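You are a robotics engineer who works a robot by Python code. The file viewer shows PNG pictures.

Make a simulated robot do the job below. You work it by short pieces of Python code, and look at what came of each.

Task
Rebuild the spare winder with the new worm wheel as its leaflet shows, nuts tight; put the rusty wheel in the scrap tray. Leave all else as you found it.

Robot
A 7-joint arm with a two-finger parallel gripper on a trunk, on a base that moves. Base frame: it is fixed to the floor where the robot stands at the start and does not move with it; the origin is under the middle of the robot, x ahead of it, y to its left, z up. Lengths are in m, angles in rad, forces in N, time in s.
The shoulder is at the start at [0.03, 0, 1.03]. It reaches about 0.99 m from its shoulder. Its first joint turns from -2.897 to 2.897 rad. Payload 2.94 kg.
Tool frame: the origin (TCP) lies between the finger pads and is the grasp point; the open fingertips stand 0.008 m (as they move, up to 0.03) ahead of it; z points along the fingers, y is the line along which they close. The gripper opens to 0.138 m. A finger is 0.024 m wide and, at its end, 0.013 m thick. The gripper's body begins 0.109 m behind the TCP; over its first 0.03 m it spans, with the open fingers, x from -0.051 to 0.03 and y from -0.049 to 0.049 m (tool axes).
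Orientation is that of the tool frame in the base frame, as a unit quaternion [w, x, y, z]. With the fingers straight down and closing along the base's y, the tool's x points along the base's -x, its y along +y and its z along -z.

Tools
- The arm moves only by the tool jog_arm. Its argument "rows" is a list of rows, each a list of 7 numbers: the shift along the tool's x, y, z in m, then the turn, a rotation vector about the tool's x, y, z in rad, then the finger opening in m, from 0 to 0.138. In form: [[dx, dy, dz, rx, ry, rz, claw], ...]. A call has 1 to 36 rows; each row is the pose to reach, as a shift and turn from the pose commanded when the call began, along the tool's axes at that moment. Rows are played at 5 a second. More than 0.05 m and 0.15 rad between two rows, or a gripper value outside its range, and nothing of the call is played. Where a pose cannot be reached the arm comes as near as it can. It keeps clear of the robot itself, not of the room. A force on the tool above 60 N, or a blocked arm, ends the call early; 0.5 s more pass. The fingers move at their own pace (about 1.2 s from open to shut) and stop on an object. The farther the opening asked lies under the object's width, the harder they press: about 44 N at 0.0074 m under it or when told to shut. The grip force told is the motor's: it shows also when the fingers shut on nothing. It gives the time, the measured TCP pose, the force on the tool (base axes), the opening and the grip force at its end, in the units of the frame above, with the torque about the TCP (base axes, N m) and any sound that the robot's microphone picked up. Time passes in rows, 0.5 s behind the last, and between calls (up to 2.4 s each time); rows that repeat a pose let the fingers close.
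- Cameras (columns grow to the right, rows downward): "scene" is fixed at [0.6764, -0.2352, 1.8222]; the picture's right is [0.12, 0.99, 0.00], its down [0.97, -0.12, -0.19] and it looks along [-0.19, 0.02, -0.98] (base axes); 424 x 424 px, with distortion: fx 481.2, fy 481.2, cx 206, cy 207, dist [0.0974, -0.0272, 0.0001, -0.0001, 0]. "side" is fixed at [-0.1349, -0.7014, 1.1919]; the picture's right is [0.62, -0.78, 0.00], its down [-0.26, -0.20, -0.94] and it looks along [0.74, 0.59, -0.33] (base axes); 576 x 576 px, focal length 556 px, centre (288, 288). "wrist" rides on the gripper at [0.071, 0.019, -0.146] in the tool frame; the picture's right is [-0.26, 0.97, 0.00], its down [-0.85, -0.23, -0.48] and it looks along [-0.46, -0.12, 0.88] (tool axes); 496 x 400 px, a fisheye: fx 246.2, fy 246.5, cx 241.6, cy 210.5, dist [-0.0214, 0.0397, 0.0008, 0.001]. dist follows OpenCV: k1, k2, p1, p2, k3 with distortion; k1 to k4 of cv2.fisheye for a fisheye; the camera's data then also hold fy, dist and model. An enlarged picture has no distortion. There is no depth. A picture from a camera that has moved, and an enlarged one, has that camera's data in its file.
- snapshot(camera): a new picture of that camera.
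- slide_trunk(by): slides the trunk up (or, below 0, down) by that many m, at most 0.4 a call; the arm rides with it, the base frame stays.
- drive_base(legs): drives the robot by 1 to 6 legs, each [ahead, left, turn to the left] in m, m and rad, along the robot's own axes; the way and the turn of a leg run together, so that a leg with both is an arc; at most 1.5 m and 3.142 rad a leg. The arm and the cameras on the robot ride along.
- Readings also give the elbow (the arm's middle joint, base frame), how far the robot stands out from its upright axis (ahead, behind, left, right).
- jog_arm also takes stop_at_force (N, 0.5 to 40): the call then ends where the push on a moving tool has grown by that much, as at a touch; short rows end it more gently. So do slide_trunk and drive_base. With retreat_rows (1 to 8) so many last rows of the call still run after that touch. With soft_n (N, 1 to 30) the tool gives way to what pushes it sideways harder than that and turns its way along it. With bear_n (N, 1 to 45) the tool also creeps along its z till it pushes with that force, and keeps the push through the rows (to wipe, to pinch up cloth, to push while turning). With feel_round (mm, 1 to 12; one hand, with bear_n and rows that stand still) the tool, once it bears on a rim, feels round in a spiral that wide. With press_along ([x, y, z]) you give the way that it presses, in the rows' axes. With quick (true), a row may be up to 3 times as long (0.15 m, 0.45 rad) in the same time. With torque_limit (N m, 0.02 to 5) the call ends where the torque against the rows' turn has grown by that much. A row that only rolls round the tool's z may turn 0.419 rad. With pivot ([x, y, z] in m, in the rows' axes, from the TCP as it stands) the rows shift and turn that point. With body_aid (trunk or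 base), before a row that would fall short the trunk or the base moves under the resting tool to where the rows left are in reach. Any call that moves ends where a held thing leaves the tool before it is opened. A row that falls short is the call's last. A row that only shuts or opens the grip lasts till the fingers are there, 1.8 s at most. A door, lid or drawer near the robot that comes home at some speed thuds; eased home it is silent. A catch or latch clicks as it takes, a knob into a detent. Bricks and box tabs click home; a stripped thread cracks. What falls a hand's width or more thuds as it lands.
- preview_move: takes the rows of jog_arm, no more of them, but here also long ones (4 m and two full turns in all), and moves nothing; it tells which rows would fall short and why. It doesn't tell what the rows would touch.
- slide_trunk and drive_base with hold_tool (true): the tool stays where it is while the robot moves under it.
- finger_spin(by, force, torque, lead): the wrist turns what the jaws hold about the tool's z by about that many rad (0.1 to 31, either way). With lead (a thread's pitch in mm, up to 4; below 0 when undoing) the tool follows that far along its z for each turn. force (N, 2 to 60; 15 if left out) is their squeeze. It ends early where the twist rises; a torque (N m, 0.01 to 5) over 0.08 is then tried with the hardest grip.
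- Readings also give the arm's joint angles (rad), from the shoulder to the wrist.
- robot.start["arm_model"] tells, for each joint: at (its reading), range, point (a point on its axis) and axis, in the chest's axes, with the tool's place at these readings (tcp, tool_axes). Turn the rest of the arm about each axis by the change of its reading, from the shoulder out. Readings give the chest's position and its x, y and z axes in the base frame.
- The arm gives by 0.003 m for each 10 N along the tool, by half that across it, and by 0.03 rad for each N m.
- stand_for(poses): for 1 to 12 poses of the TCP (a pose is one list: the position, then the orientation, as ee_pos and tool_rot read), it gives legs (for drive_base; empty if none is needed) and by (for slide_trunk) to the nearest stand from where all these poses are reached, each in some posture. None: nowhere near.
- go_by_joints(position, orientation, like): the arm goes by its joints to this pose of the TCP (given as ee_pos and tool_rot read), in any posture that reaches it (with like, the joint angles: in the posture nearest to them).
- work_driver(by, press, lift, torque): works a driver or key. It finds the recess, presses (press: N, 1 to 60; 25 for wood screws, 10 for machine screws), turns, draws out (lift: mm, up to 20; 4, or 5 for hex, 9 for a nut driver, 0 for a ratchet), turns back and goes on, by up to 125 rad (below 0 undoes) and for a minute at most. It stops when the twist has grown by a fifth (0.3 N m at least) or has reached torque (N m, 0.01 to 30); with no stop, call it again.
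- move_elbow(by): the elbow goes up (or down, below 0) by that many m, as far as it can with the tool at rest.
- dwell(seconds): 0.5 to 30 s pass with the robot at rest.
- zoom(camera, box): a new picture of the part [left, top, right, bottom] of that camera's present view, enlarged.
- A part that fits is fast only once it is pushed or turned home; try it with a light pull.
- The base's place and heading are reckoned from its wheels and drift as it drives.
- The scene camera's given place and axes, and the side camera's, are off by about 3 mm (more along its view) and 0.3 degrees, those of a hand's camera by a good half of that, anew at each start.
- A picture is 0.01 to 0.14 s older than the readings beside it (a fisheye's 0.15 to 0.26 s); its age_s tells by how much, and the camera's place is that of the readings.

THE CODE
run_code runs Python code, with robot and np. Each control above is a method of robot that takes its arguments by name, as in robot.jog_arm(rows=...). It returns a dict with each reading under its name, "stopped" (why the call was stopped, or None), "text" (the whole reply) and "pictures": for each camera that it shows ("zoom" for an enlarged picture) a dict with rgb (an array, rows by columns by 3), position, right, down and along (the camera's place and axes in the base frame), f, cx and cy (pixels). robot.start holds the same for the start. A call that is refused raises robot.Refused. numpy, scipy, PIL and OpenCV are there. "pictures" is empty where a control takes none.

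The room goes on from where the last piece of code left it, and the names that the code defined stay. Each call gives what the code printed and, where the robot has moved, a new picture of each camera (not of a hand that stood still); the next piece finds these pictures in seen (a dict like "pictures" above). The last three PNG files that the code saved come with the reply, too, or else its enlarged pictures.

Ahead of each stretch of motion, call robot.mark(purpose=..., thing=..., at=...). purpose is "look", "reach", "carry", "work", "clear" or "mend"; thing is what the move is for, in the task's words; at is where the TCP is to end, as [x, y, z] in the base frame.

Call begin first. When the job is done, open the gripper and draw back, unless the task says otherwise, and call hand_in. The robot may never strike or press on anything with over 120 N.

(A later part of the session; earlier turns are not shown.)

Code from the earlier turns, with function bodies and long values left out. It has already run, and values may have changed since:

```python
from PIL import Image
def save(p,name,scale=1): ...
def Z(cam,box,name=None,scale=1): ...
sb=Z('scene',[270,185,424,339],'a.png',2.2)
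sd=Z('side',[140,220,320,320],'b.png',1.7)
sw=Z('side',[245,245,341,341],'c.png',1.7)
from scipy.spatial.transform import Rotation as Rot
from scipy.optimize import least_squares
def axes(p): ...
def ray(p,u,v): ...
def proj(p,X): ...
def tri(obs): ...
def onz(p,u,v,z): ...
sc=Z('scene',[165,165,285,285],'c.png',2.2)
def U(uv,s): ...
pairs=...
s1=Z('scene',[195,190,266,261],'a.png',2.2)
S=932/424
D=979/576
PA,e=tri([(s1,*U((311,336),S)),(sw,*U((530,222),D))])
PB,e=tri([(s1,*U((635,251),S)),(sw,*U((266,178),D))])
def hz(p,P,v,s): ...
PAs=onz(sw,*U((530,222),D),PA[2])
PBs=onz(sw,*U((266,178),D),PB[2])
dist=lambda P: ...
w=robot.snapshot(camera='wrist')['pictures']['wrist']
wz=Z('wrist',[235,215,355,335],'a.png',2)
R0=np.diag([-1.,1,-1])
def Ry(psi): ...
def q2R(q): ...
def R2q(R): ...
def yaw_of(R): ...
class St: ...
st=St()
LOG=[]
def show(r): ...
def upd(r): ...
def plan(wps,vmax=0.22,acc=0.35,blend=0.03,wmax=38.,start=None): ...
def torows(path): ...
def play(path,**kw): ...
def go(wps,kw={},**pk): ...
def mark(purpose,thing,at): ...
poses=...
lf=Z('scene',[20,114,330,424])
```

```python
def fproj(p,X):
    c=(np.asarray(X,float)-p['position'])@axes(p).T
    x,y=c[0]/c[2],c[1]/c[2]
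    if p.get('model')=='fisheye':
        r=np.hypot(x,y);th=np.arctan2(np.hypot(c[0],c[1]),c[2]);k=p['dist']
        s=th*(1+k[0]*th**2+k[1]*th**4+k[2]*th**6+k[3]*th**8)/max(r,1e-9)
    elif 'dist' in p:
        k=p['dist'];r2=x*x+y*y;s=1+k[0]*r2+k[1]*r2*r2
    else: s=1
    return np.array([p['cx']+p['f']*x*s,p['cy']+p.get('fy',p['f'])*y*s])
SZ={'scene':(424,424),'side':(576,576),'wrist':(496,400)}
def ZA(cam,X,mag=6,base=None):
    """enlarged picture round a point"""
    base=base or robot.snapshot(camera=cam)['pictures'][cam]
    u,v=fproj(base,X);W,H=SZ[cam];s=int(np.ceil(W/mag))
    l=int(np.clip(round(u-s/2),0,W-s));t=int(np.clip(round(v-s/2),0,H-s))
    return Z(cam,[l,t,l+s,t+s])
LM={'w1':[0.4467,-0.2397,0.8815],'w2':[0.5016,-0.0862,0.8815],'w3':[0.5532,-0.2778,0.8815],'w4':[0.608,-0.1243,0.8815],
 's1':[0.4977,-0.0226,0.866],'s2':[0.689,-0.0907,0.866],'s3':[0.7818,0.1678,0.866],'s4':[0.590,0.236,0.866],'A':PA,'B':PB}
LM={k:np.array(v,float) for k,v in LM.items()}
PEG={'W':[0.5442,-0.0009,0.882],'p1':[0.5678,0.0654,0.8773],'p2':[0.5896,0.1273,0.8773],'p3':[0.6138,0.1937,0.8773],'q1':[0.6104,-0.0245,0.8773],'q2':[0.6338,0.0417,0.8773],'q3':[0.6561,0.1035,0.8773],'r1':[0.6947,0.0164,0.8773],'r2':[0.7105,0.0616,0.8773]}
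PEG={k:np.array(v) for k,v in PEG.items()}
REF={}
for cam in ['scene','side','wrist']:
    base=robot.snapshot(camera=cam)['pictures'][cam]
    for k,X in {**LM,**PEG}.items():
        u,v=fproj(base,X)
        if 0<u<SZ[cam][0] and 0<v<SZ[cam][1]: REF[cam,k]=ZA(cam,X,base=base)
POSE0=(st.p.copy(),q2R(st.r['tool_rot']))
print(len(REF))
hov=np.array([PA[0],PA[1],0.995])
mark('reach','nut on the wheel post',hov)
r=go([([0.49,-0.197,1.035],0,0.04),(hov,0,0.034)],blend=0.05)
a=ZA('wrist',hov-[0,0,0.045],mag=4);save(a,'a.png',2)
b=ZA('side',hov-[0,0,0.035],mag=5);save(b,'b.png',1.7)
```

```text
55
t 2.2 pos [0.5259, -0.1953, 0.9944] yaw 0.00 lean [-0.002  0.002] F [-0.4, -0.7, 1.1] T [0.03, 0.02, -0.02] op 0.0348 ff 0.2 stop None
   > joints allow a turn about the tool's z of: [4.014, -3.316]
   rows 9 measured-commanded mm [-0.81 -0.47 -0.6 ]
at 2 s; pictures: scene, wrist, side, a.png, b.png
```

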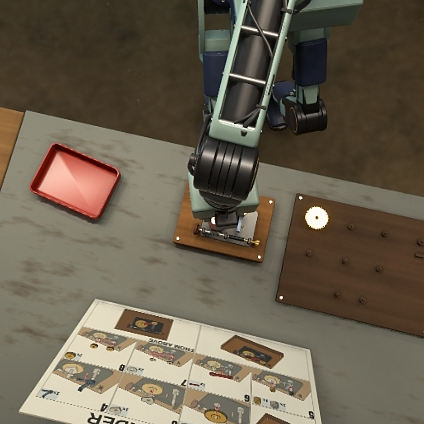

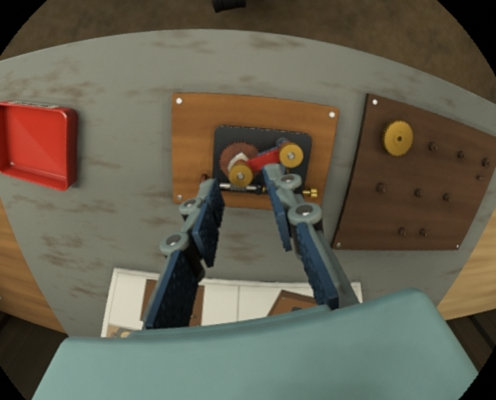

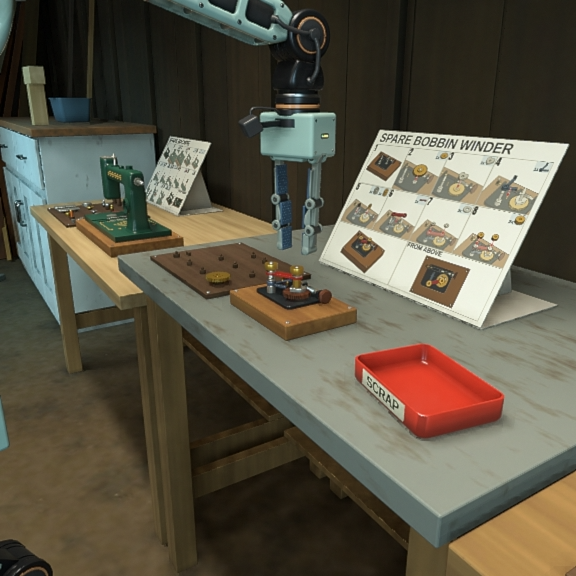

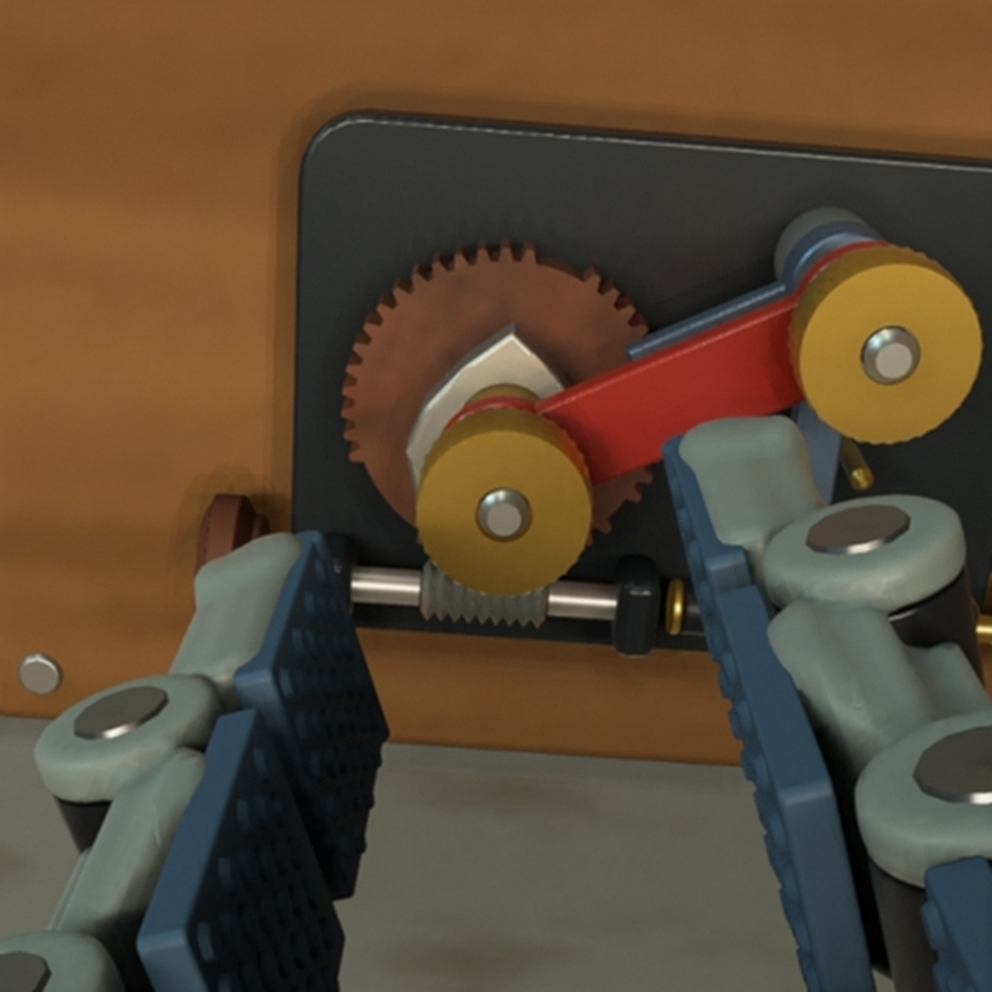

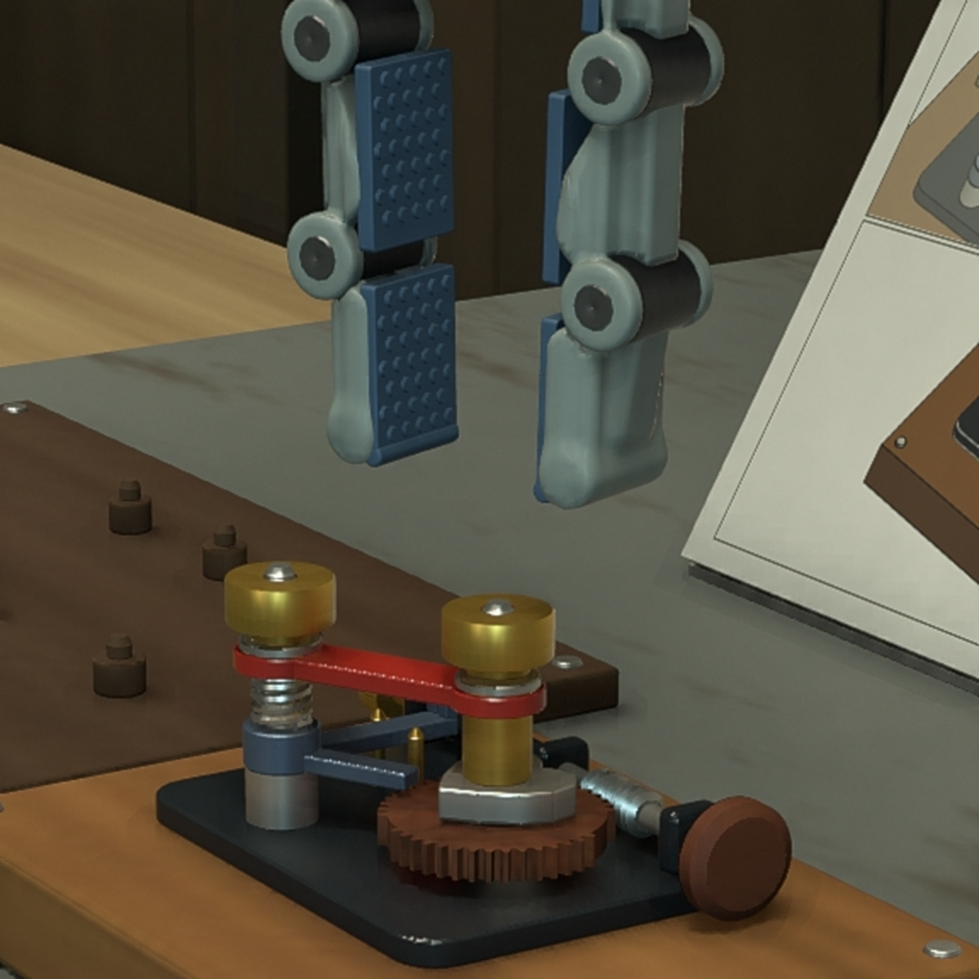

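```python
from scipy import ndimage as ndi
from PIL import ImageDraw
def sample(p,uv):
    im=p['rgb'].astype(float)
    return np.stack([ndi.map_coordinates(im[...,c],[uv[...,1],uv[...,0]],order=1,mode='nearest') for c in range(3)],-1)
def rect(p,X,half=0.008,n=200):
    """top view of the level plane through X: up is +x, left is +y"""
    g=np.linspace(half,-half,n);xx,yy=np.meshgrid(g,g,indexing='ij')
    P=np.stack([X[0]+xx,X[1]+yy,np.full_like(xx,X[2])],-1)
    return sample(p,proj(p,P)),P
def blob(p,X,half=0.009,rmax=0.0045,n=180):
    im,P=rect(p,X,half,n)
    sat=(im.max(-1)-im.min(-1))/(im.max(-1)+5)
    f=im[...,2]/(im[...,0]+im[...,1]+10)*2      # blue share: steel against wood or brass
    bg=np.median(f);fs=ndi.gaussian_filter(f,1.5);hi=np.percentile(fs,97)
    m=fs>(bg+hi)/2;m=ndi.binary_fill_holes(ndi.binary_closing(m,iterations=4))
    lab,nl=ndi.label(m)
    if nl==0: return None,im,m
    ar=ndi.sum(m,lab,range(1,nl+1));m=lab==1+np.argmax(ar)
    c=P[m].mean(0);rad=np.sqrt(m.sum()/np.pi)*2*half/n
    return (c,rad),im,m
def montage(ims,labels,name,cols=6):
    h,w=ims[0].shape[:2];rows=(len(ims)+cols-1)//cols
    M=Image.new('RGB',(cols*w,rows*h));d=ImageDraw.Draw(M)
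    for i,(im,l) in enumerate(zip(ims,labels)):
        M.paste(Image.fromarray(np.clip(im,0,255).astype(np.uint8)),((i%cols)*w,(i//cols)*h));d.text(((i%cols)*w+2,(i//cols)*h+2),l,fill=(255,255,0))
    M.save(name)
W1={}
base=robot.snapshot(camera='wrist')['pictures']['wrist']
for k,X in {**LM,**PEG}.items(): W1[k]=ZA('wrist',X,base=base)
POSE1=(st.p.copy(),q2R(st.r['tool_rot']))
ims=[];ls=[];DET={}
for (cam,k),p in list(REF.items())+[(('wrist1',k),p) for k,p in W1.items()]:
    if k in LM and k not in 'AB':
        res,im,m=blob(p,LM[k],half=0.012)
        im=im.copy();im[m^ndi.binary_erosion(m)]=[0,255,0];ims.append(im);ls.append(cam+' '+k+(' %.2f'%(res[1]*1000) if res else ''))
        if res: DET[cam,k]=(p,proj(p,res[0]))
montage(ims,ls,'a.png',cols=6)
```

```text
at 2 s; pictures: a.png
```

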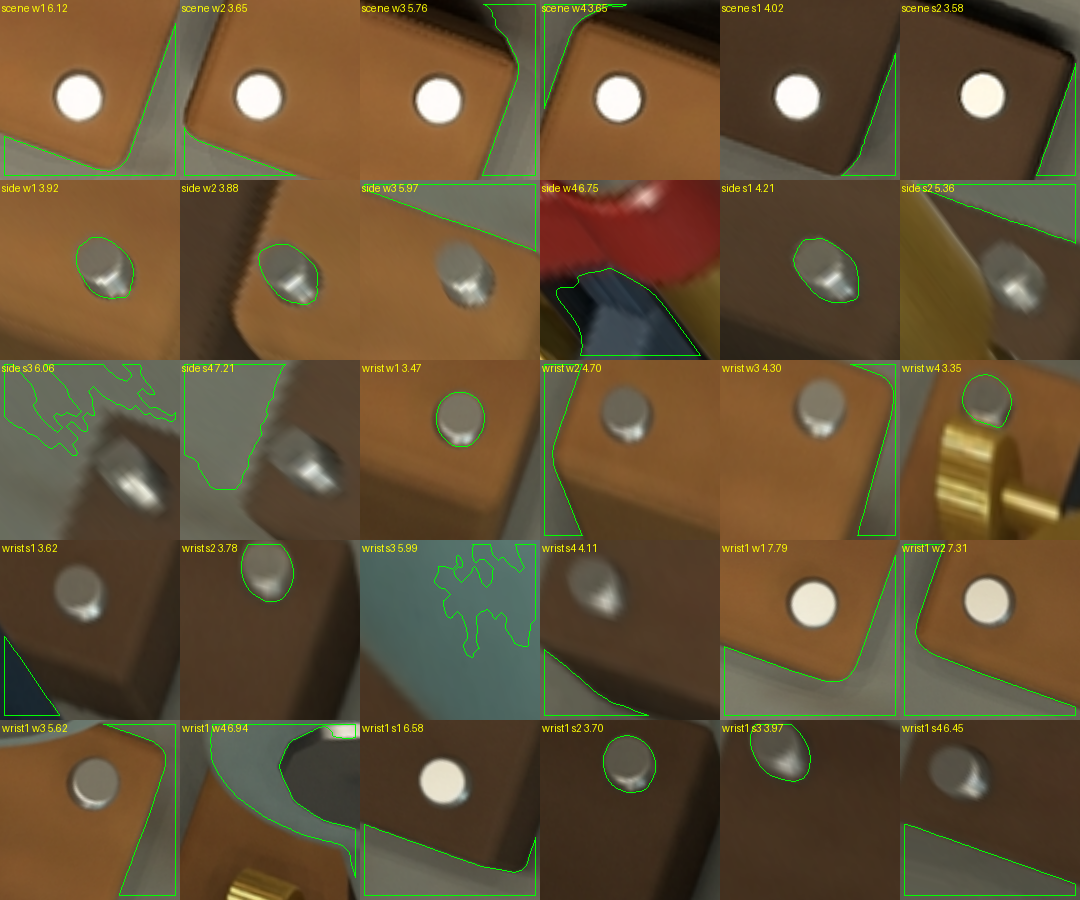

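```python
def blob(p,X,half=0.016,n=180):
    im,P=rect(p,X,half,n);px=2*half/(n-1)
    f=im[...,2]/(im[...,0]+im[...,1]+4)*2
    fs=ndi.gaussian_filter(f,1.0);bg=np.percentile(fs,30)
    best=None
    m=fs>(bg+0.92)/2;m=ndi.binary_fill_holes(m)
    lab,nl=ndi.label(m)
    for i in range(1,nl+1):
        mm=lab==i;rad=np.sqrt(mm.sum()/np.pi)*px
        if not 0.0028<rad<0.0052 or mm[0].any() or mm[-1].any() or mm[:,0].any() or mm[:,-1].any(): continue
        c=P[mm].mean(0);d=np.linalg.norm(c-X)
        if best is None or d<best[0]: best=(d,c,rad,mm)
    if best is None: return None,im,np.zeros_like(m)
    return (best[1],best[2]),im,best[3]
ims=[];ls=[];DET={}
for (cam,k),p in list(REF.items())+[(('wrist1',k),p) for k,p in W1.items()]:
    if k in LM and k not in ('A','B'):
        res,im,m=blob(p,LM[k])
        im=im.copy();im[m^ndi.binary_erosion(m)]=[0,255,0];ims.append(im);ls.append(cam+' '+k+(' %.2f'%(res[1]*1000) if res else ''))
        if res: DET[cam,k]=(p,proj(p,res[0]))
montage(ims,ls,'a.png',cols=6)
ims=[];ls=[]
for k in 'AB':
    for cam,p in [('scene',REF['scene',k]),('side',REF['side',k]),('wrist',REF['wrist',k]),('wrist1',W1[k])]:
        im,P=rect(p,LM[k],0.015,300);im[150,:]=im[150,:]*.5+[0,127,0];im[:,150]=im[:,150]*.5+[0,127,0];ims.append(im);ls.append(cam+k)
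montage(ims,ls,'b.png',cols=4)
```

```text
at 2 s; pictures: a.png, b.png
```

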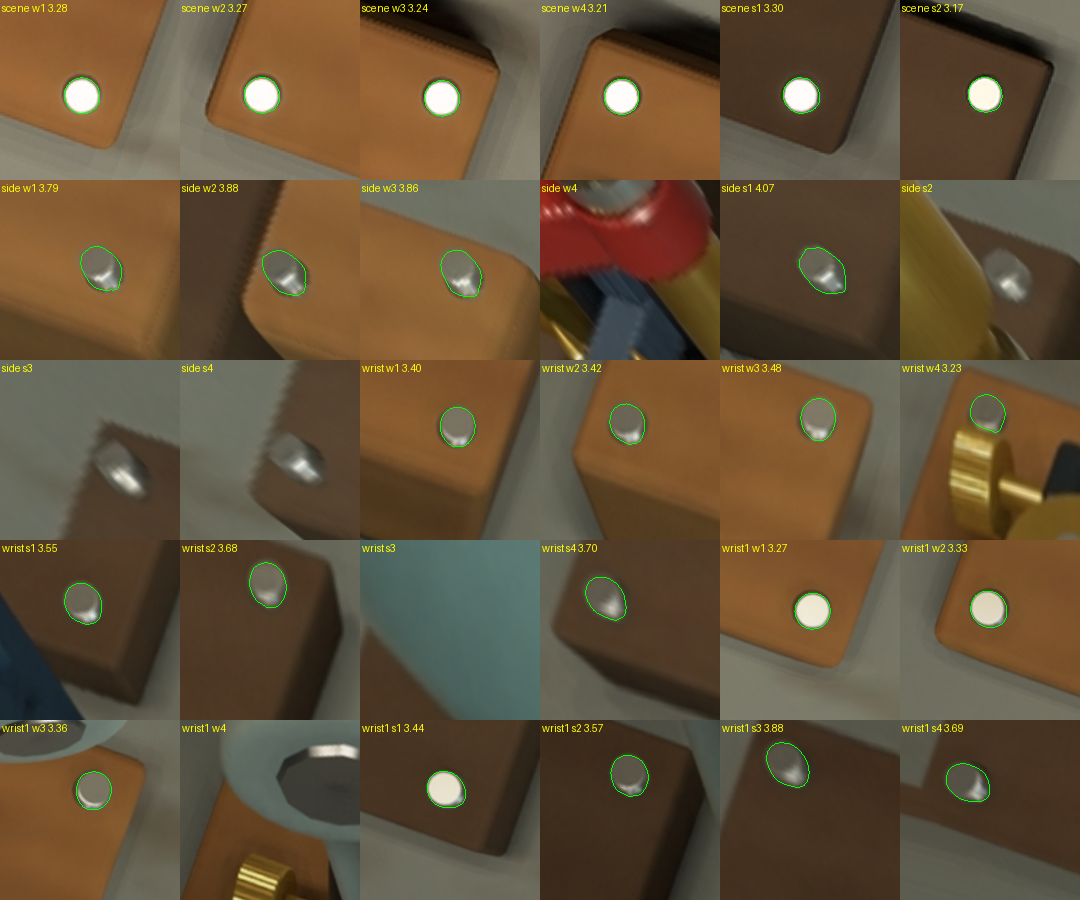

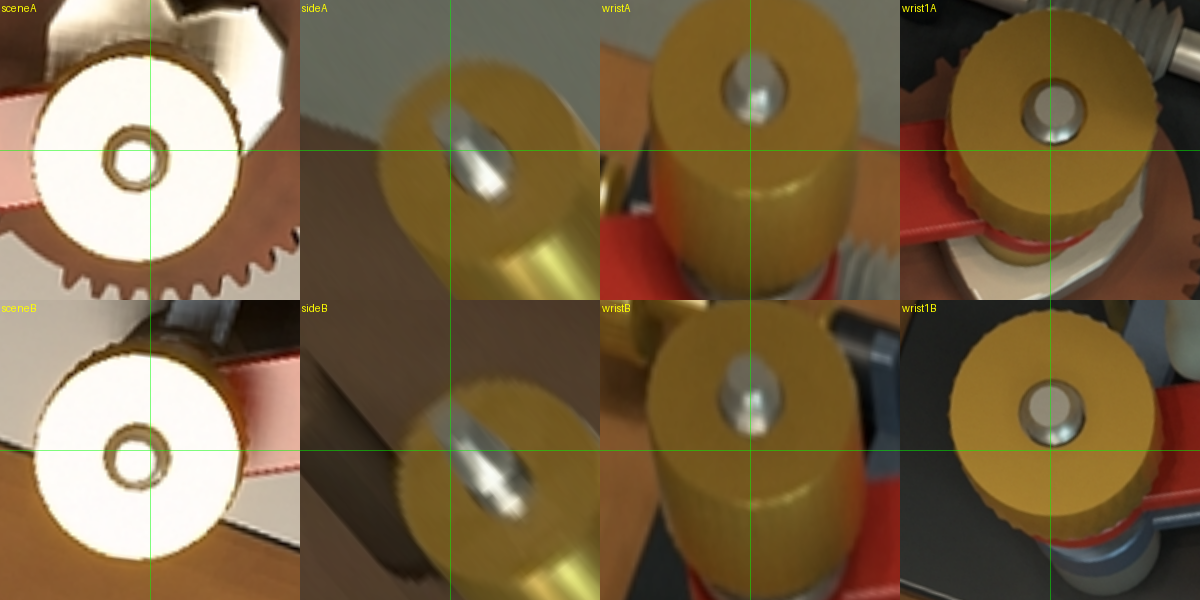

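```python
def r2w(X,u,v,half,n): 
    px=2*half/(n-1); return np.array([X[0]+half-v*px,X[1]+half-u*px,X[2]])
for (cam,k),(u,v) in {('scene','A'):(136,158),('scene','B'):(137.5,156.5),('side','A'):(181,160),('side','B'):(199,179),('wrist','A'):(155,91),('wrist','B'):(152,101),('wrist1','A'):(153.5,111.5),('wrist1','B'):(152,112)}.items():
    p=W1[k] if cam=='wrist1' else REF[cam,k]
    DET[cam,k]=(p,proj(p,r2w(LM[k],u,v,0.015,300)))
for (cam,k),(u,v) in {('side','s2'):(107,97),('side','s3'):(122,108),('side','s4'):(119,104)}.items():
    p=REF[cam,k];DET[cam,k]=(p,proj(p,r2w(LM[k],u,v,0.016,180)))
del DET['wrist','w4']
fw=ZA('wrist',st.p-[0,0,0.02],mag=5);save(fw,'a.png',2)
fs=ZA('side',st.p-[0,0,0.012],mag=9);save(fs,'b.png',1.7)
```

```text
at 2 s; pictures: a.png, b.png
```

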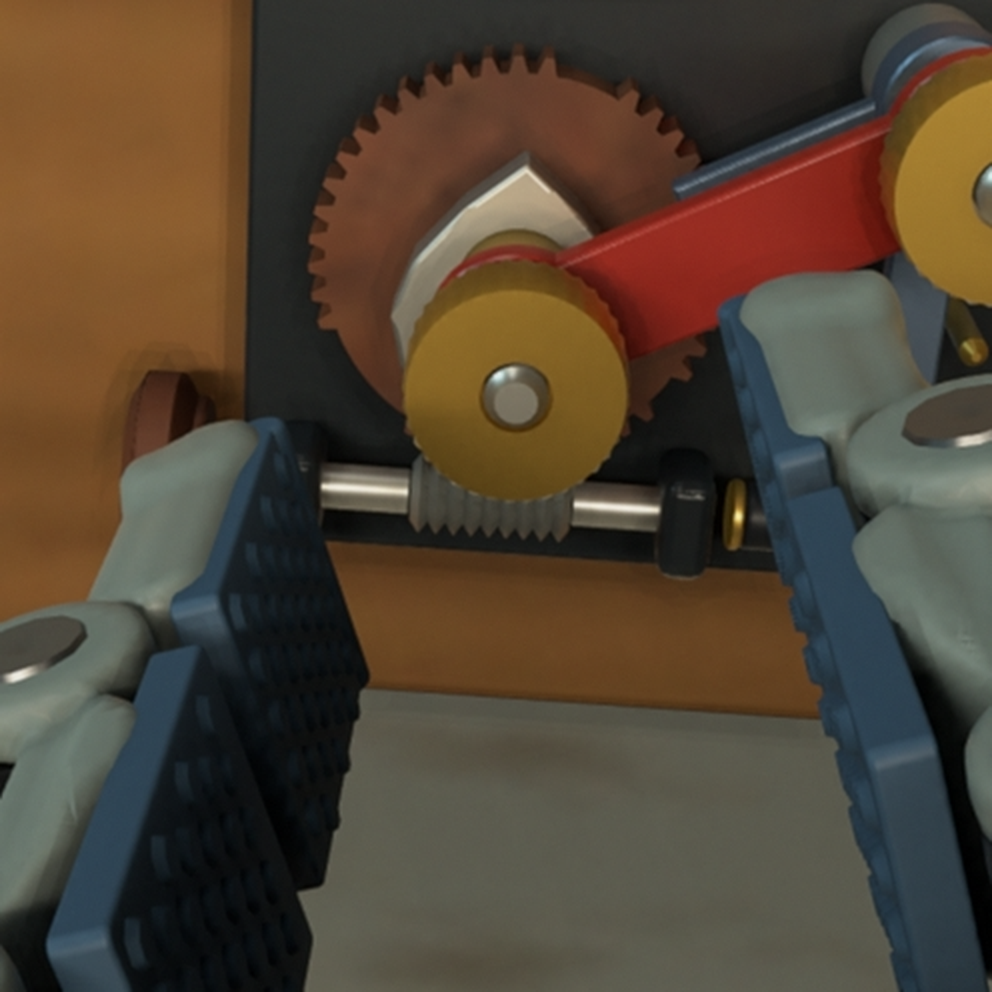

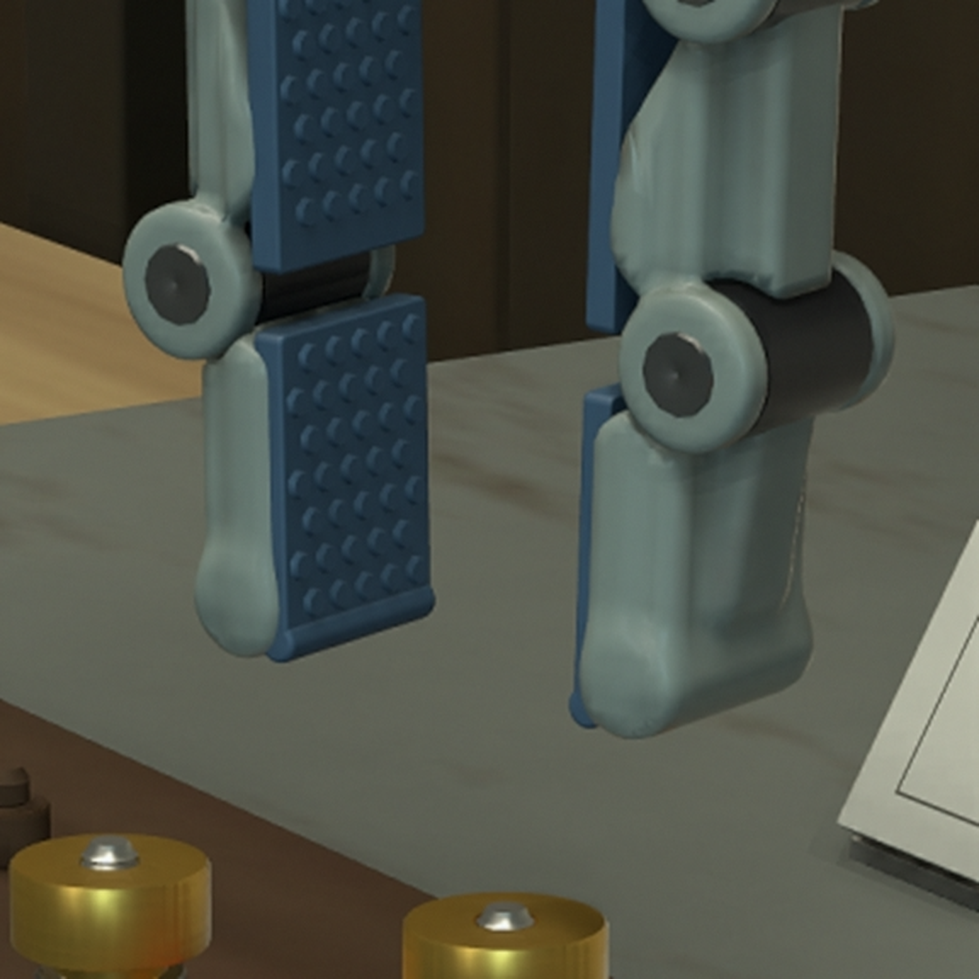

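```python
# observations: (camera key, picture, landmark key, pixel, sigma in rad)
POSES={'wrist':POSE0,'wrist1':POSE1}
OBS=[(cam,p,k,uv) for (cam,k),(p,uv) in DET.items()]
FO=[]  # finger observations: cam, pose key, picture, feature, sx, sy, opening, pixel
for ft,sx,sy,uv in [('ridge',1,-1,(268,432)),('ridge',-1,-1,(355,675)),('ridge',1,1,(733,313)),('top',1,-1,(218,600)),('top',1,1,(776,455))]: FO.append(('wrist1','wrist1',fw,ft,sx,sy,0.0348,U(uv,2)))
for ft,sx,sy,uv in [('cap',1,-1,(120,711)),('cap',1,1,(858,527))]: FO.append(('wrist1','wrist1',a,ft,sx,sy,0.0348,U(uv,2)))
for ft,sx,sy,uv in [('ridge',1,1,(283,646)),('ridge',-1,1,(420,602)),('ridge',1,-1,(585,710)),('top',1,1,(280,337)),('top',-1,1,(426,295)),('top',1,-1,(584,399)),('cap',1,1,(177,284)),('cap',1,-1,(678,374))]: FO.append(('side','wrist1',fs,ft,sx,sy,0.0348,U(uv,D)))
FG0={'ridge':[0.0105,0.001,0.027],'top':[0.011,0.0005,-0.005],'cap':[0.013,0.012,-0.01]}
LM0={k:v.copy() for k,v in LM.items()}
def rv(v): return Rot.from_rotvec(v).as_matrix()
def corr(p,cam,C,pose=None,dp=None):
    """picture with the corrected camera"""
    A=axes(p);pos=np.array(p['position'],float)
    if cam in('scene','side'):
        pos=pos+C[cam][:3];A=A@rv(C[cam][3:]).T
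    else:
        P,R=pose;pos=pos+R@C['mount'][:3];A=A@rv(R@C['mount'][3:]).T
        if dp is not None:
            M=rv(dp[3:]);pos=P+dp[:3]+M@(pos-P);A=A@M.T
    q=dict(p);q.update(position=pos,right=A[0],down=A[1],along=A[2]);return q
def BA(verbose=True):
    global CAL,LM,FG,DP
    lk=list(LM0);pk=list(POSES);fk=list(FG0)
    def unpack(x):
        C={'scene':x[0:6],'side':x[6:12],'mount':x[12:18]};i=18
        L={k:LM0[k]+x[i+3*j:i+3*j+3] for j,k in enumerate(lk)};i+=3*len(lk)
        Dp={k:x[i+6*j:i+6*j+6] for j,k in enumerate(pk)};i+=6*len(pk)
        F={k:np.array(FG0[k])+x[i+3*j:i+3*j+3] for j,k in enumerate(fk)}
        return C,L,Dp,F
    def res(x,det=False):
        C,L,Dp,F=unpack(x);r=[];info=[]
        for cam,p,k,uv in OBS:
            q=corr(p,cam,C,POSES.get(cam),Dp.get(cam));d=(L[k]-q['position'])@q['along']
            e=(proj(q,L[k])-uv)/q['f']*d;r+=list(e/(0.00008+0.00015*d));info.append((cam,k,e*1000))
        for cam,ps,p,ft,sx,sy,op,uv in FO:
            q=corr(p,cam,C,POSES.get(cam),Dp.get(cam));P,R=POSES[ps];g=F[ft]
            X=P+Dp[ps][:3]+rv(Dp[ps][3:])@R@np.array([sx*g[0],sy*(op/2+g[1]),g[2]]);d=(X-q['position'])@q['along']
            e=(proj(q,X)-uv)/q['f']*d;r+=list(e/0.0003);info.append((cam,ft,e*1000))
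        for c in('scene','side'): r+=list(C[c][:3]/0.003)+list(C[c][3:]/0.004)
        r+=list(C['mount'][:3]/0.0015)+list(C['mount'][3:]/0.0025)
        for k in pk: r+=list(Dp[k][:3]/0.0003)+list(Dp[k][3:]/0.001)
        for k in lk: r+=list((L[k]-LM0[k])/0.03)
        for k in fk: r+=list((F[k]-FG0[k])/0.01)
        for grp in(['w1','w2','w3','w4'],['s1','s2','s3','s4'],['A','B']):
            z=np.array([L[k][2] for k in grp]);r+=list((z-z.mean())/0.00005)
        return info if det else np.array(r)
    n=18+3*len(lk)+6*len(pk)+3*len(fk)
    s=least_squares(res,np.zeros(n),x_scale=0.001,loss='soft_l1',f_scale=2)
    CAL,LM,DP,FG=unpack(s.x)
    if verbose:
        print('cost',s.cost,len(s.fun)-n)
        for k,v in CAL.items(): print(k,v[:3]*1000,np.degrees(v[3:]))
        for k,v in DP.items(): print(k,v[:3]*1000,np.degrees(v[3:]))
        for k,v in {**LM,**FG}.items(): print(k,v)
        print([(c,k,np.round(e,2).tolist()) for c,k,e in res(s.x,True) if np.abs(e).max()>0.25])
        sd_=np.sqrt(np.diag(np.linalg.inv(s.jac.T@s.jac)))*1000;print('sd mount',sd_[12:15],'sd A',sd_[18+3*lk.index('A'):][:3],'sd ridge',sd_[-9:-6])
BA()
```

```text
cost 44.605509466872675 108
scene [ 2.7748 -2.442   2.4117] [-0.0445  0.1637  0.1286]
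side [-5.3592 -2.7808 -1.3034] [ 0.0701 -0.1878  0.0298]
mount [ 2.9095 -1.806   0.0856] [-0.0104  0.4018 -0.045 ]
wrist [ 0.2701  0.0431 -0.1095] [ 0.0576 -0.0489 -0.0337]
wrist1 [-0.249   0.0065  0.0994] [-0.0264  0.1031  0.0317]
w1 [ 0.4449 -0.2421  0.8814]
w2 [ 0.4999 -0.0878  0.8814]
w3 [ 0.5514 -0.28    0.8814]
w4 [ 0.6064 -0.1258  0.8814]
s1 [ 0.4957 -0.024   0.8662]
s2 [ 0.6878 -0.0927  0.8662]
s3 [0.7804 0.1665 0.8662]
s4 [0.5882 0.2361 0.8662]
A [ 0.5258 -0.1969  0.9371]
B [ 0.5189 -0.1495  0.937 ]
ridge [0.0114 0.0017 0.0296]
top [ 0.0122  0.002  -0.0027]
cap [ 0.0135  0.0145 -0.0067]
[('scene', 'A', [-0.01, 0.3]), ('side', 'A', [0.37, 0.07]), ('side', 'B', [0.31, -0.55]), ('side', 's2', [0.33, 0.16]), ('side', 's4', [-0.14, -0.5]), ('wrist1', 'ridge', [0.01, 0.44]), ('wrist1', 'ridge', [-0.23, 0.52]), ('wrist1', 'ridge', [-0.22, 0.34]), ('wrist1', 'top', [-0.43, 0.36]), ('wrist1', 'cap', [-0.02, 0.29]), ('wrist1', 'cap', [-0.38, 0.24]), ('side', 'ridge', [-0.5, 0.04]), ('side', 'top', [-0.54, 0.17]), ('side', 'top', [-0.29, 0.3]), ('side', 'top', [-0.22, -0.42]), ('side', 'cap', [-0.69, 0.03])]
sd mount [0.3632 0.2446 1.2414] sd A [0.4081 0.3081 1.3769] sd ridge [0.2068 0.1678 1.3389]
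at 2 s; pictures: none, as the robot has not moved
```

```python
import inspect
SIG={'p':0.0003,'r':0.001,'mp':0.0015,'mr':0.0025}
def BA(verbose=True):
    global CAL,LM,FG,DP
    lk=list(LM0);pk=list(POSES);fk=list(FG0)
    def unpack(x):
        C={'scene':x[0:6],'side':x[6:12],'mount':x[12:18]};i=18
        L={k:LM0[k]+x[i+3*j:i+3*j+3] for j,k in enumerate(lk)};i+=3*len(lk)
        Dp={k:x[i+6*j:i+6*j+6] for j,k in enumerate(pk)};i+=6*len(pk)
        F={k:np.array(FG0[k])+x[i+3*j:i+3*j+3] for j,k in enumerate(fk)}
        return C,L,Dp,F
    AX={id(o[1]):axes(o[1]) for o in OBS};AX.update({id(o[2]):axes(o[2]) for o in FO})
    def res(x,det=False):
        C,L,Dp,F=unpack(x);r=[];info=[];cache={}
        def cam_(p,cam):
            if cam not in cache:
                q=corr(p,cam,C,POSES.get(cam),Dp.get(cam));cache[cam]=(q['position'],np.array([q['right'],q['down'],q['along']]))
            return cache[cam]
        def err(p,cam,X,uv):
            o,A=cam_(p,cam);c=A@(X-o)
            return c[:2]-c[2]*np.array([uv[0]-p['cx'],uv[1]-p['cy']])/p['f'],c[2]
        for cam,p,k,uv in OBS:
            e,d=err(p,cam,L[k],uv);r+=list(e/(0.00008+0.00015*d));info.append((cam,k,e*1000))
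        for cam,ps,p,ft,sx,sy,op,uv in FO:
            P,R=POSES[ps];g=F[ft]
            X=P+Dp[ps][:3]+rv(Dp[ps][3:])@R@np.array([sx*g[0],sy*(op/2+g[1]),g[2]])
            e,d=err(p,cam,X,uv);r+=list(e/0.0002);info.append((cam,ft,e*1000))
        for c in('scene','side'): r+=list(C[c][:3]/0.003)+list(C[c][3:]/0.004)
        r+=list(C['mount'][:3]/SIG['mp'])+list(C['mount'][3:]/SIG['mr'])
        for k in pk: r+=list(Dp[k][:3]/SIG['p'])+list(Dp[k][3:]/SIG['r'])
        for k in lk: r+=list((L[k]-LM0[k])/0.03)
        for k in fk: r+=list((F[k]-FG0[k])/0.01)
        for grp in(['w1','w2','w3','w4'],['s1','s2','s3','s4'],['A','B']):
            z=np.array([L[k][2] for k in grp]);r+=list((z-z.mean())/0.00005)
        return info if det else np.array(r)
    n=18+3*len(lk)+6*len(pk)+3*len(fk)
    s=least_squares(res,np.zeros(n),x_scale=0.001,loss='soft_l1',f_scale=2)
    CAL,LM,DP,FG=unpack(s.x)
    print('cost',round(s.cost,1),len(s.fun)-n)
    if verbose:
        for k,v in CAL.items(): print(k,v[:3]*1000,np.degrees(v[3:]))
        for k,v in DP.items(): print(k,v[:3]*1000,np.degrees(v[3:]))
        for k,v in {**LM,**FG}.items(): print(k,v)
        print([(c,k,np.round(e,2).tolist()) for c,k,e in res(s.x,True) if np.abs(e).max()>0.25])
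for sp,sr in [(0.0003,0.001),(0.0006,0.003),(0.002,0.01)]:
    SIG.update(p=sp,r=sr);BA(sp==0.002)
    P,R=POSES['wrist1'];tip=P+DP['wrist1'][:3]+rv(DP['wrist1'][3:])@R@[0,0,FG['ridge'][2]]
    print('A - ridge centre mm',(LM['A']-tip)*1000)
```

```text
cost 56.1 108
A - ridge centre mm [  0.2991  -1.6848 -27.861 ]
cost 50.3 108
A - ridge centre mm [  0.2774  -1.6973 -27.7938]
cost 45.8 108
scene [ 1.9272 -2.1451 -1.5428] [-0.0231  0.2508  0.1516]
side [-1.6172  1.1289 -0.1073] [ 0.0657 -0.1929  0.0398]
mount [ 3.0584 -1.8586 -0.3685] [ 0.0805  0.1323 -0.0755]
wrist [ 1.1592  0.2192 -0.2503] [ 0.198   0.2129 -0.0201]
wrist1 [-1.1424  0.2869  0.8268] [0.1    0.4939 0.0211]
w1 [ 0.4444 -0.2416  0.8849]
w2 [ 0.4989 -0.0884  0.8849]
w3 [ 0.5501 -0.279   0.8849]
w4 [ 0.6046 -0.1261  0.8849]
s1 [ 0.4947 -0.025   0.8699]
s2 [ 0.6852 -0.0932  0.8699]
s3 [0.7768 0.1637 0.8699]
s4 [0.5865 0.2333 0.8699]
A [ 0.5248 -0.1966  0.94  ]
B [ 0.5179 -0.1496  0.94  ]
ridge [0.0113 0.0016 0.0275]
top [ 0.0121  0.0019 -0.0045]
cap [ 0.0136  0.0142 -0.0085]
[('side', 'w1', [0.32, -0.05]), ('scene', 'A', [-0.02, 0.34]), ('side', 'A', [0.53, 0.11]), ('side', 'B', [0.45, -0.5]), ('wrist1', 'B', [-0.02, -0.29]), ('side', 's2', [0.27, 0.15]), ('side', 's3', [-0.03, 0.27]), ('side', 's4', [-0.15, -0.61]), ('wrist1', 'ridge', [0.09, 0.26]), ('wrist1', 'ridge', [-0.15, 0.3]), ('wrist1', 'top', [-0.28, 0.29]), ('wrist1', 'cap', [-0.31, 0.14]), ('side', 'ridge', [-0.45, 0.0]), ('side', 'top', [-0.36, 0.07]), ('side', 'top', [-0.06, 0.35]), ('side', 'top', [0.01, -0.42]), ('side', 'cap', [-0.5, -0.08])]
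A - ridge centre mm [  0.299   -1.7027 -27.695 ]
at 2 s; pictures: none, as the robot has not moved
```

```python
SIG.update(p=0.0005,r=0.002);BA(False)
print(LM['A'],LM['B'],FG)
tgt=st.cp+np.array([0.0003,-0.0017,-0.0343])
mark('reach','nut on the wheel post',tgt)
r=go([(tgt+[0,0,0.015],0,0.031),(tgt,0,0.030)],vmax=0.06,blend=0.008)
def addpose(name,verbose=True,keys=None):
    """screw heads as the wrist camera sees them from here"""
    base=robot.snapshot(camera='wrist');pose=(np.array(st.r['ee_pos']),q2R(st.r['tool_rot']));base=base['pictures']['wrist']
    ims=[];ls=[];got=[]
    for k in keys or ['w1','w2','w3','w4','s1','s2','s3','s4']:
        u,v=fproj(base,LM[k])
        if not(25<u<470 and 25<v<330): continue
        p=ZA('wrist',LM[k],base=base);q=corr(p,'w',CAL,pose)
        res,im,m=blob(q,LM[k],half=0.009,n=120)
        im=im.copy();im[m^ndi.binary_erosion(m)]=[0,255,0];ims.append(im);ls.append(k+(' %.2f'%(res[1]*1000) if res else ''))
        if res and 0.0031<res[1]<0.0042 and np.linalg.norm(res[0]-LM[k])<0.004: got.append((name,p,k,proj(q,res[0])))
    if verbose: montage(ims,ls,'lm.png',cols=8)
    return pose,got
pose,got=addpose('wrist2');POSES['wrist2']=pose;OBS+=got;print([g[2] for g in got])
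fw2=ZA('wrist',st.p-[0,0,0.025],mag=6);save(fw2,'a.png',2)
fs2=ZA('side',st.p-[0,0,0.03],mag=9);save(fs2,'b.png',1.7)
```

```text
cost 52.0 108
[ 0.5255 -0.1969  0.938 ] [ 0.5186 -0.1496  0.9379] {'ridge': array([0.0114, 0.0017, 0.0289]), 'top': array([ 0.0121,  0.0019, -0.0033]), 'cap': array([ 0.0135,  0.0144, -0.0073])}
t 3.4 pos [0.526, -0.1961, 0.9599] yaw 0.00 lean [-0.002  0.002] F [0.0, -0.3, -0.7] T [0.0, 0.02, -0.02] op 0.0305 ff 0.0 stop None
   > joints allow a turn about the tool's z of: [4.014, -3.316]
   rows 4 measured-commanded mm [-1.01  0.43 -0.8 ]
['w1', 'w2', 'w3', 'w4', 's2', 's3']
at 3 s; pictures: scene, wrist, side, lm.png, a.png, b.png
```

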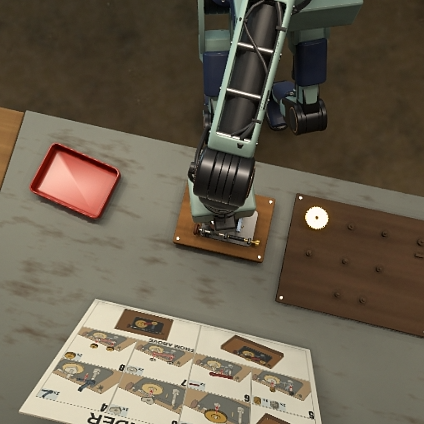

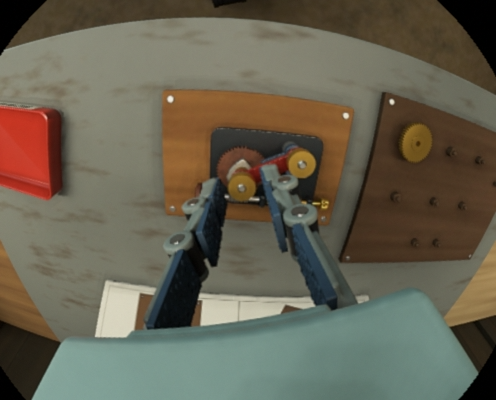

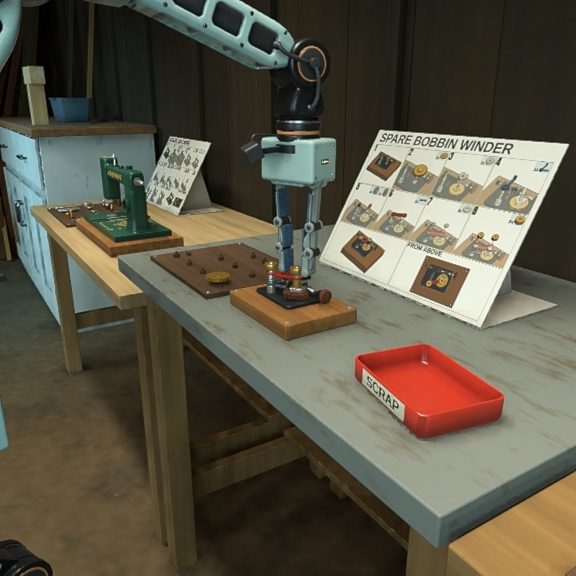

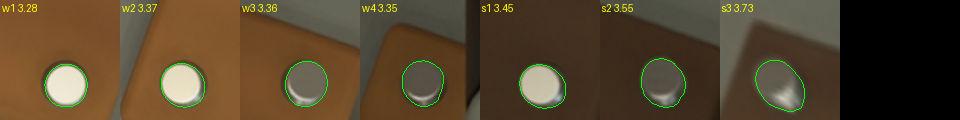

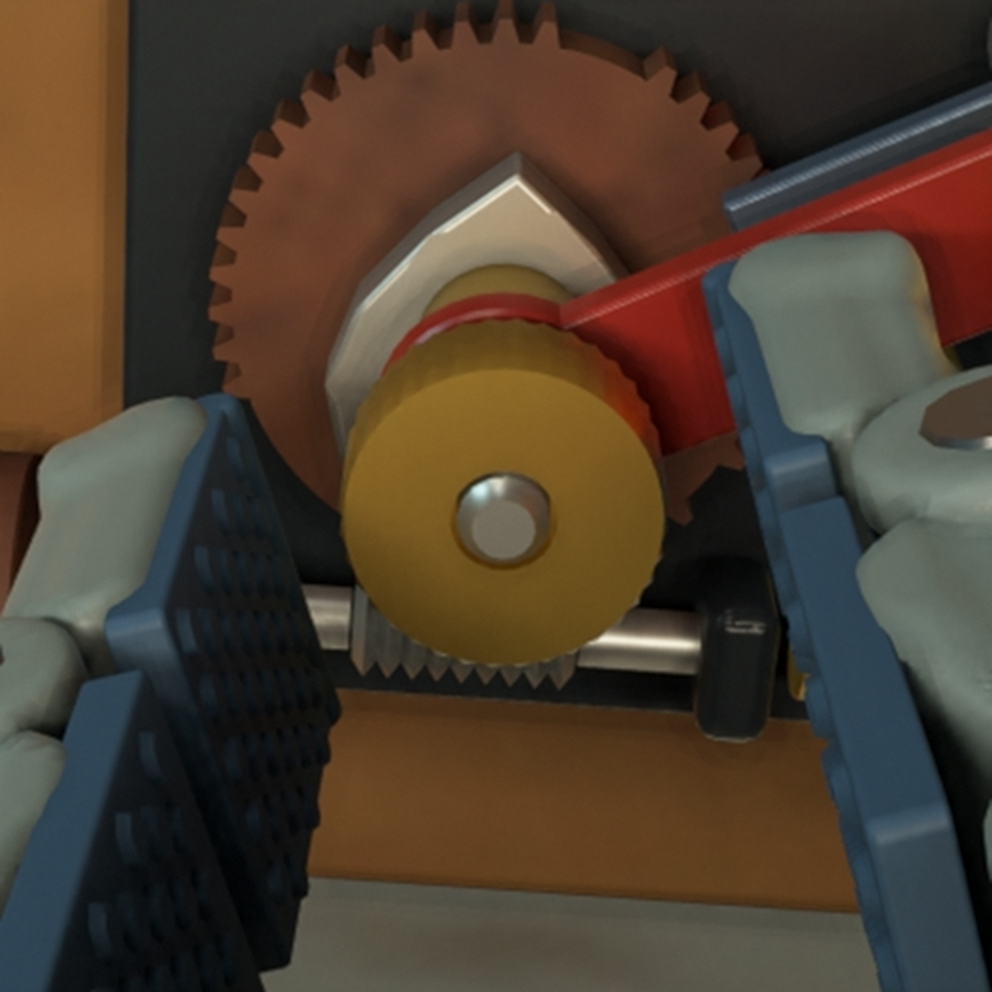

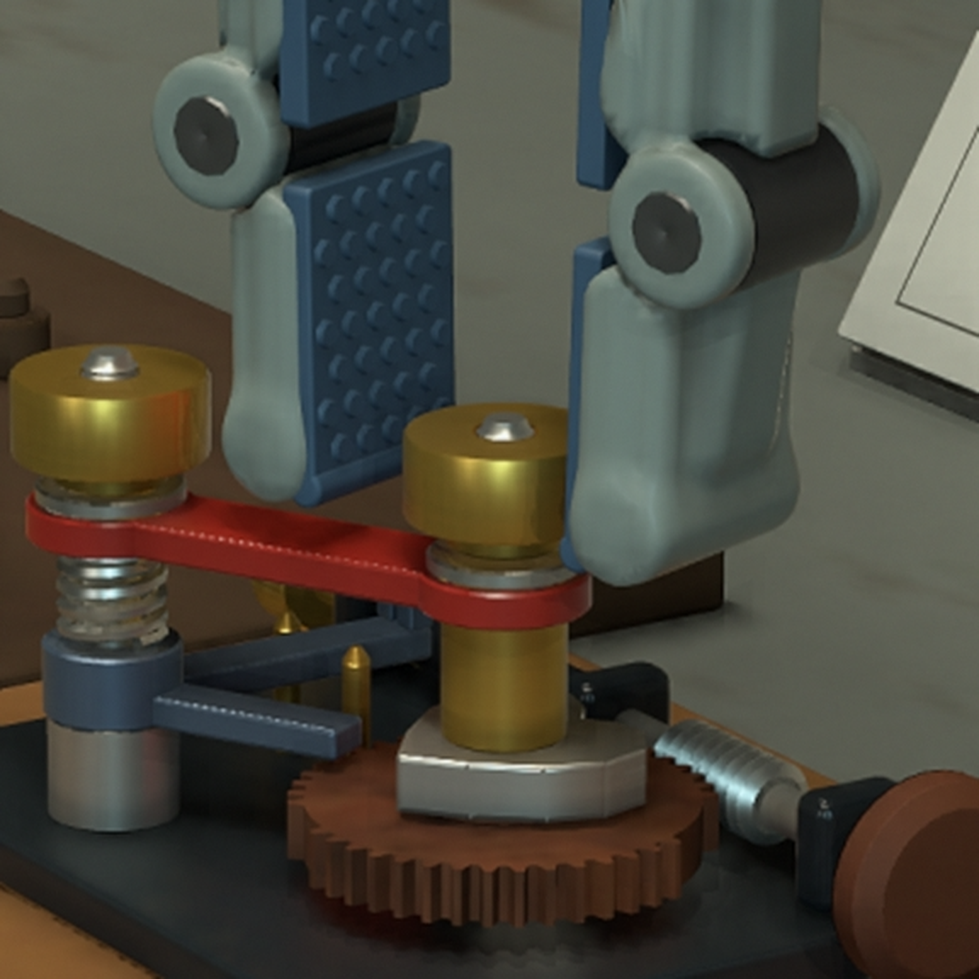

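```python
for ft,sx,sy,uv in [('ridge',1,-1,(224,412)),('ridge',-1,-1,(323,708)),('ridge',1,1,(720,281)),('top',1,-1,(163,612)),('top',1,1,(765,460))]: FO.append(('wrist2','wrist2',fw2,ft,sx,sy,0.0305,U(uv,2)))
for ft,sx,sy,uv in [('ridge',1,1,(310,491)),('ridge',1,-1,(577,553)),('top',1,1,(303,182)),('top',-1,1,(451,142)),('top',1,-1,(575,248)),('cap',1,1,(206,136)),('cap',1,-1,(667,232))]: FO.append(('side','wrist2',fs2,ft,sx,sy,0.0305,U(uv,D)))
OBS.append(('wrist2',fw2,'A',U((504,517),2)))
BA()
def truepose(name):
    P,R=POSES[name];return P+DP[name][:3],rv(DP[name][3:])@R
P,R=truepose('wrist2');print('A - ridge centre mm',(LM['A']-P-R@[0,0,FG['ridge'][2]])*1000, 'cmd',st.cp,'true',P)
```

```text
cost 221.1 146
scene [ 2.056  -1.7598 -1.9615] [-0.0741  0.2692  0.1429]
side [-1.5147  0.4946  0.2253] [ 0.0571 -0.1467  0.039 ]
mount [ 1.8487 -1.6367 -0.3223] [ 0.0524  0.2697 -0.0457]
wrist [ 0.0275 -0.1363 -0.3576] [ 0.1243  0.0617 -0.0351]
wrist1 [-1.7928 -0.458   0.7424] [0.0647 0.4958 0.04  ]
wrist2 [ 1.5591  0.7354 -0.228 ] [-0.2247 -0.2645 -0.0501]
w1 [ 0.4442 -0.2419  0.8845]
w2 [ 0.4987 -0.0889  0.8845]
w3 [ 0.5499 -0.2795  0.8845]
w4 [ 0.6044 -0.1264  0.8845]
s1 [ 0.4947 -0.0254  0.8695]
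s2 [ 0.6851 -0.0937  0.8695]
s3 [0.776  0.1624 0.8695]
s4 [0.5864 0.2325 0.8695]
A [ 0.5245 -0.1969  0.9396]
B [ 0.5178 -0.15    0.9396]
ridge [0.0114 0.0016 0.0276]
top [ 0.0122  0.002  -0.0044]
cap [ 0.013   0.0141 -0.0083]
[('wrist1', 's2', [0.32, 0.19]), ('scene', 'A', [0.07, 0.25]), ('side', 'B', [0.29, -0.42]), ('wrist', 'B', [0.03, 0.3]), ('wrist1', 'A', [0.24, -0.47]), ('wrist1', 'B', [0.01, -0.44]), ('side', 's3', [-0.03, 0.34]), ('side', 's4', [-0.09, -0.61]), ('wrist2', 'A', [-0.28, 0.7]), ('wrist1', 'ridge', [-0.5, -0.42]), ('wrist1', 'ridge', [-0.66, -0.14]), ('wrist1', 'ridge', [-0.48, -0.57]), ('wrist1', 'top', [-0.86, -0.77]), ('wrist1', 'top', [-0.59, -0.52]), ('wrist1', 'cap', [-0.76, -0.04]), ('side', 'ridge', [-0.59, 0.15]), ('side', 'ridge', [-0.39, 0.26]), ('side', 'ridge', [-0.74, 0.11]), ('side', 'top', [-0.87, 0.07]), ('side', 'top', [-0.43, 0.28]), ('side', 'top', [-0.25, -0.39]), ('side', 'cap', [-0.35, 0.01]), ('wrist2', 'ridge', [1.02, 0.83]), ('wrist2', 'ridge', [1.16, 1.17]), ('wrist2', 'ridge', [1.45, 0.94]), ('wrist2', 'top', [0.98, 0.66]), ('wrist2', 'top', [1.33, 0.7]), ('side', 'ridge', [0.6, -0.16]), ('side', 'top', [0.36, 0.74]), ('side', 'top', [0.36, -0.21]), ('side', 'top', [0.28, -0.21]), ('side', 'cap', [0.39, -0.08]), ('side', 'cap', [0.47, -0.19])]
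A - ridge centre mm [-3.0981 -1.467   7.5719] cmd [ 0.527  -0.1965  0.9607] true [ 0.5276 -0.1954  0.9597]
at 3 s; pictures: none, as the robot has not moved
```

```python
for n,p in [('wrist',REF['wrist','A']),('wrist1',W1['A']),('wrist1',fw),('wrist1',a),('wrist2',fw2),('wrist2',got[0][1])]:
    P,R=POSES[n];print(n,R.T@(p['position']-P),(axes(p)@R).ravel())
for p,l,r_ in [(fw,(268,432),(733,313)),(fw2,(224,412),(720,281))]:
    print([(np.array(U(x,2))-[p['cx'],p['cy']])/p['f'] for x in (l,r_)],p['f'],p['cx'],p['cy'])
print(st.r['tool_rot'],st.r['joint angles'],st.r['chest position'],st.r['chest axes'],st.r['robot x, y, heading'])
s=robot.snapshot(camera='wrist');print(s['text'],{k:v for k,v in s['pictures']['wrist'].items() if k!='rgb'})
```

```text
wrist [ 0.0703  0.0195 -0.1464] [-0.2611  0.9653  0.002  -0.8491 -0.2287 -0.4761 -0.4591 -0.126   0.8794]
wrist1 [ 0.0688  0.0206 -0.147 ] [-0.2642  0.9645 -0.001  -0.8477 -0.2327 -0.4768 -0.4601 -0.1251  0.879 ]
wrist1 [ 0.0688  0.0206 -0.147 ] [-0.2642  0.9645 -0.001  -0.8477 -0.2327 -0.4768 -0.4601 -0.1251  0.879 ]
wrist1 [ 0.0688  0.0206 -0.147 ] [-0.2642  0.9645 -0.001  -0.8477 -0.2327 -0.4768 -0.4601 -0.1251  0.879 ]
wrist2 [ 0.0705  0.0193 -0.1469] [-0.2621  0.965   0.0009 -0.8487 -0.2301 -0.4761 -0.4592 -0.1256  0.8794]
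wrist2 [ 0.0705  0.0193 -0.1469] [-0.2621  0.965   0.0009 -0.8487 -0.2301 -0.4761 -0.4592 -0.1256  0.8794]
[array([-0.1094, -0.1249]), array([ 0.0902, -0.1759])] 1164.9 261.2 361.2
[array([-0.0961, -0.1272]), array([ 0.0782, -0.1732])] 1422.3 248.5 386.6
[-0.001, 0.0, 1.0, 0.001] [0.374, 0.483, -0.005, 1.473, 0.003, 1.189, -0.377] [0.0012, -0.0, 1.03] [[1.0, 0.0, 0.0], [0.0, 1.0, 0.0], [0.0, 0.0, 1.0]] [-0.004, -0.0016, 0.001]
taken {'position': array([ 0.4558, -0.1771,  1.107 ]), 'right': array([0.2621, 0.965 , 0.0005]), 'down': array([ 0.8497, -0.2311,  0.4739]), 'along': array([ 0.4575, -0.1238, -0.8805]), 'f': 246.2, 'cx': 241.6, 'cy': 210.5, 'fy': 246.5, 'dist': array([-0.0214,  0.0397,  0.0008,  0.001 ]), 'model': 'fisheye', 'age_s': 0.218}
at 3 s; pictures: none, as the robot has not moved
```

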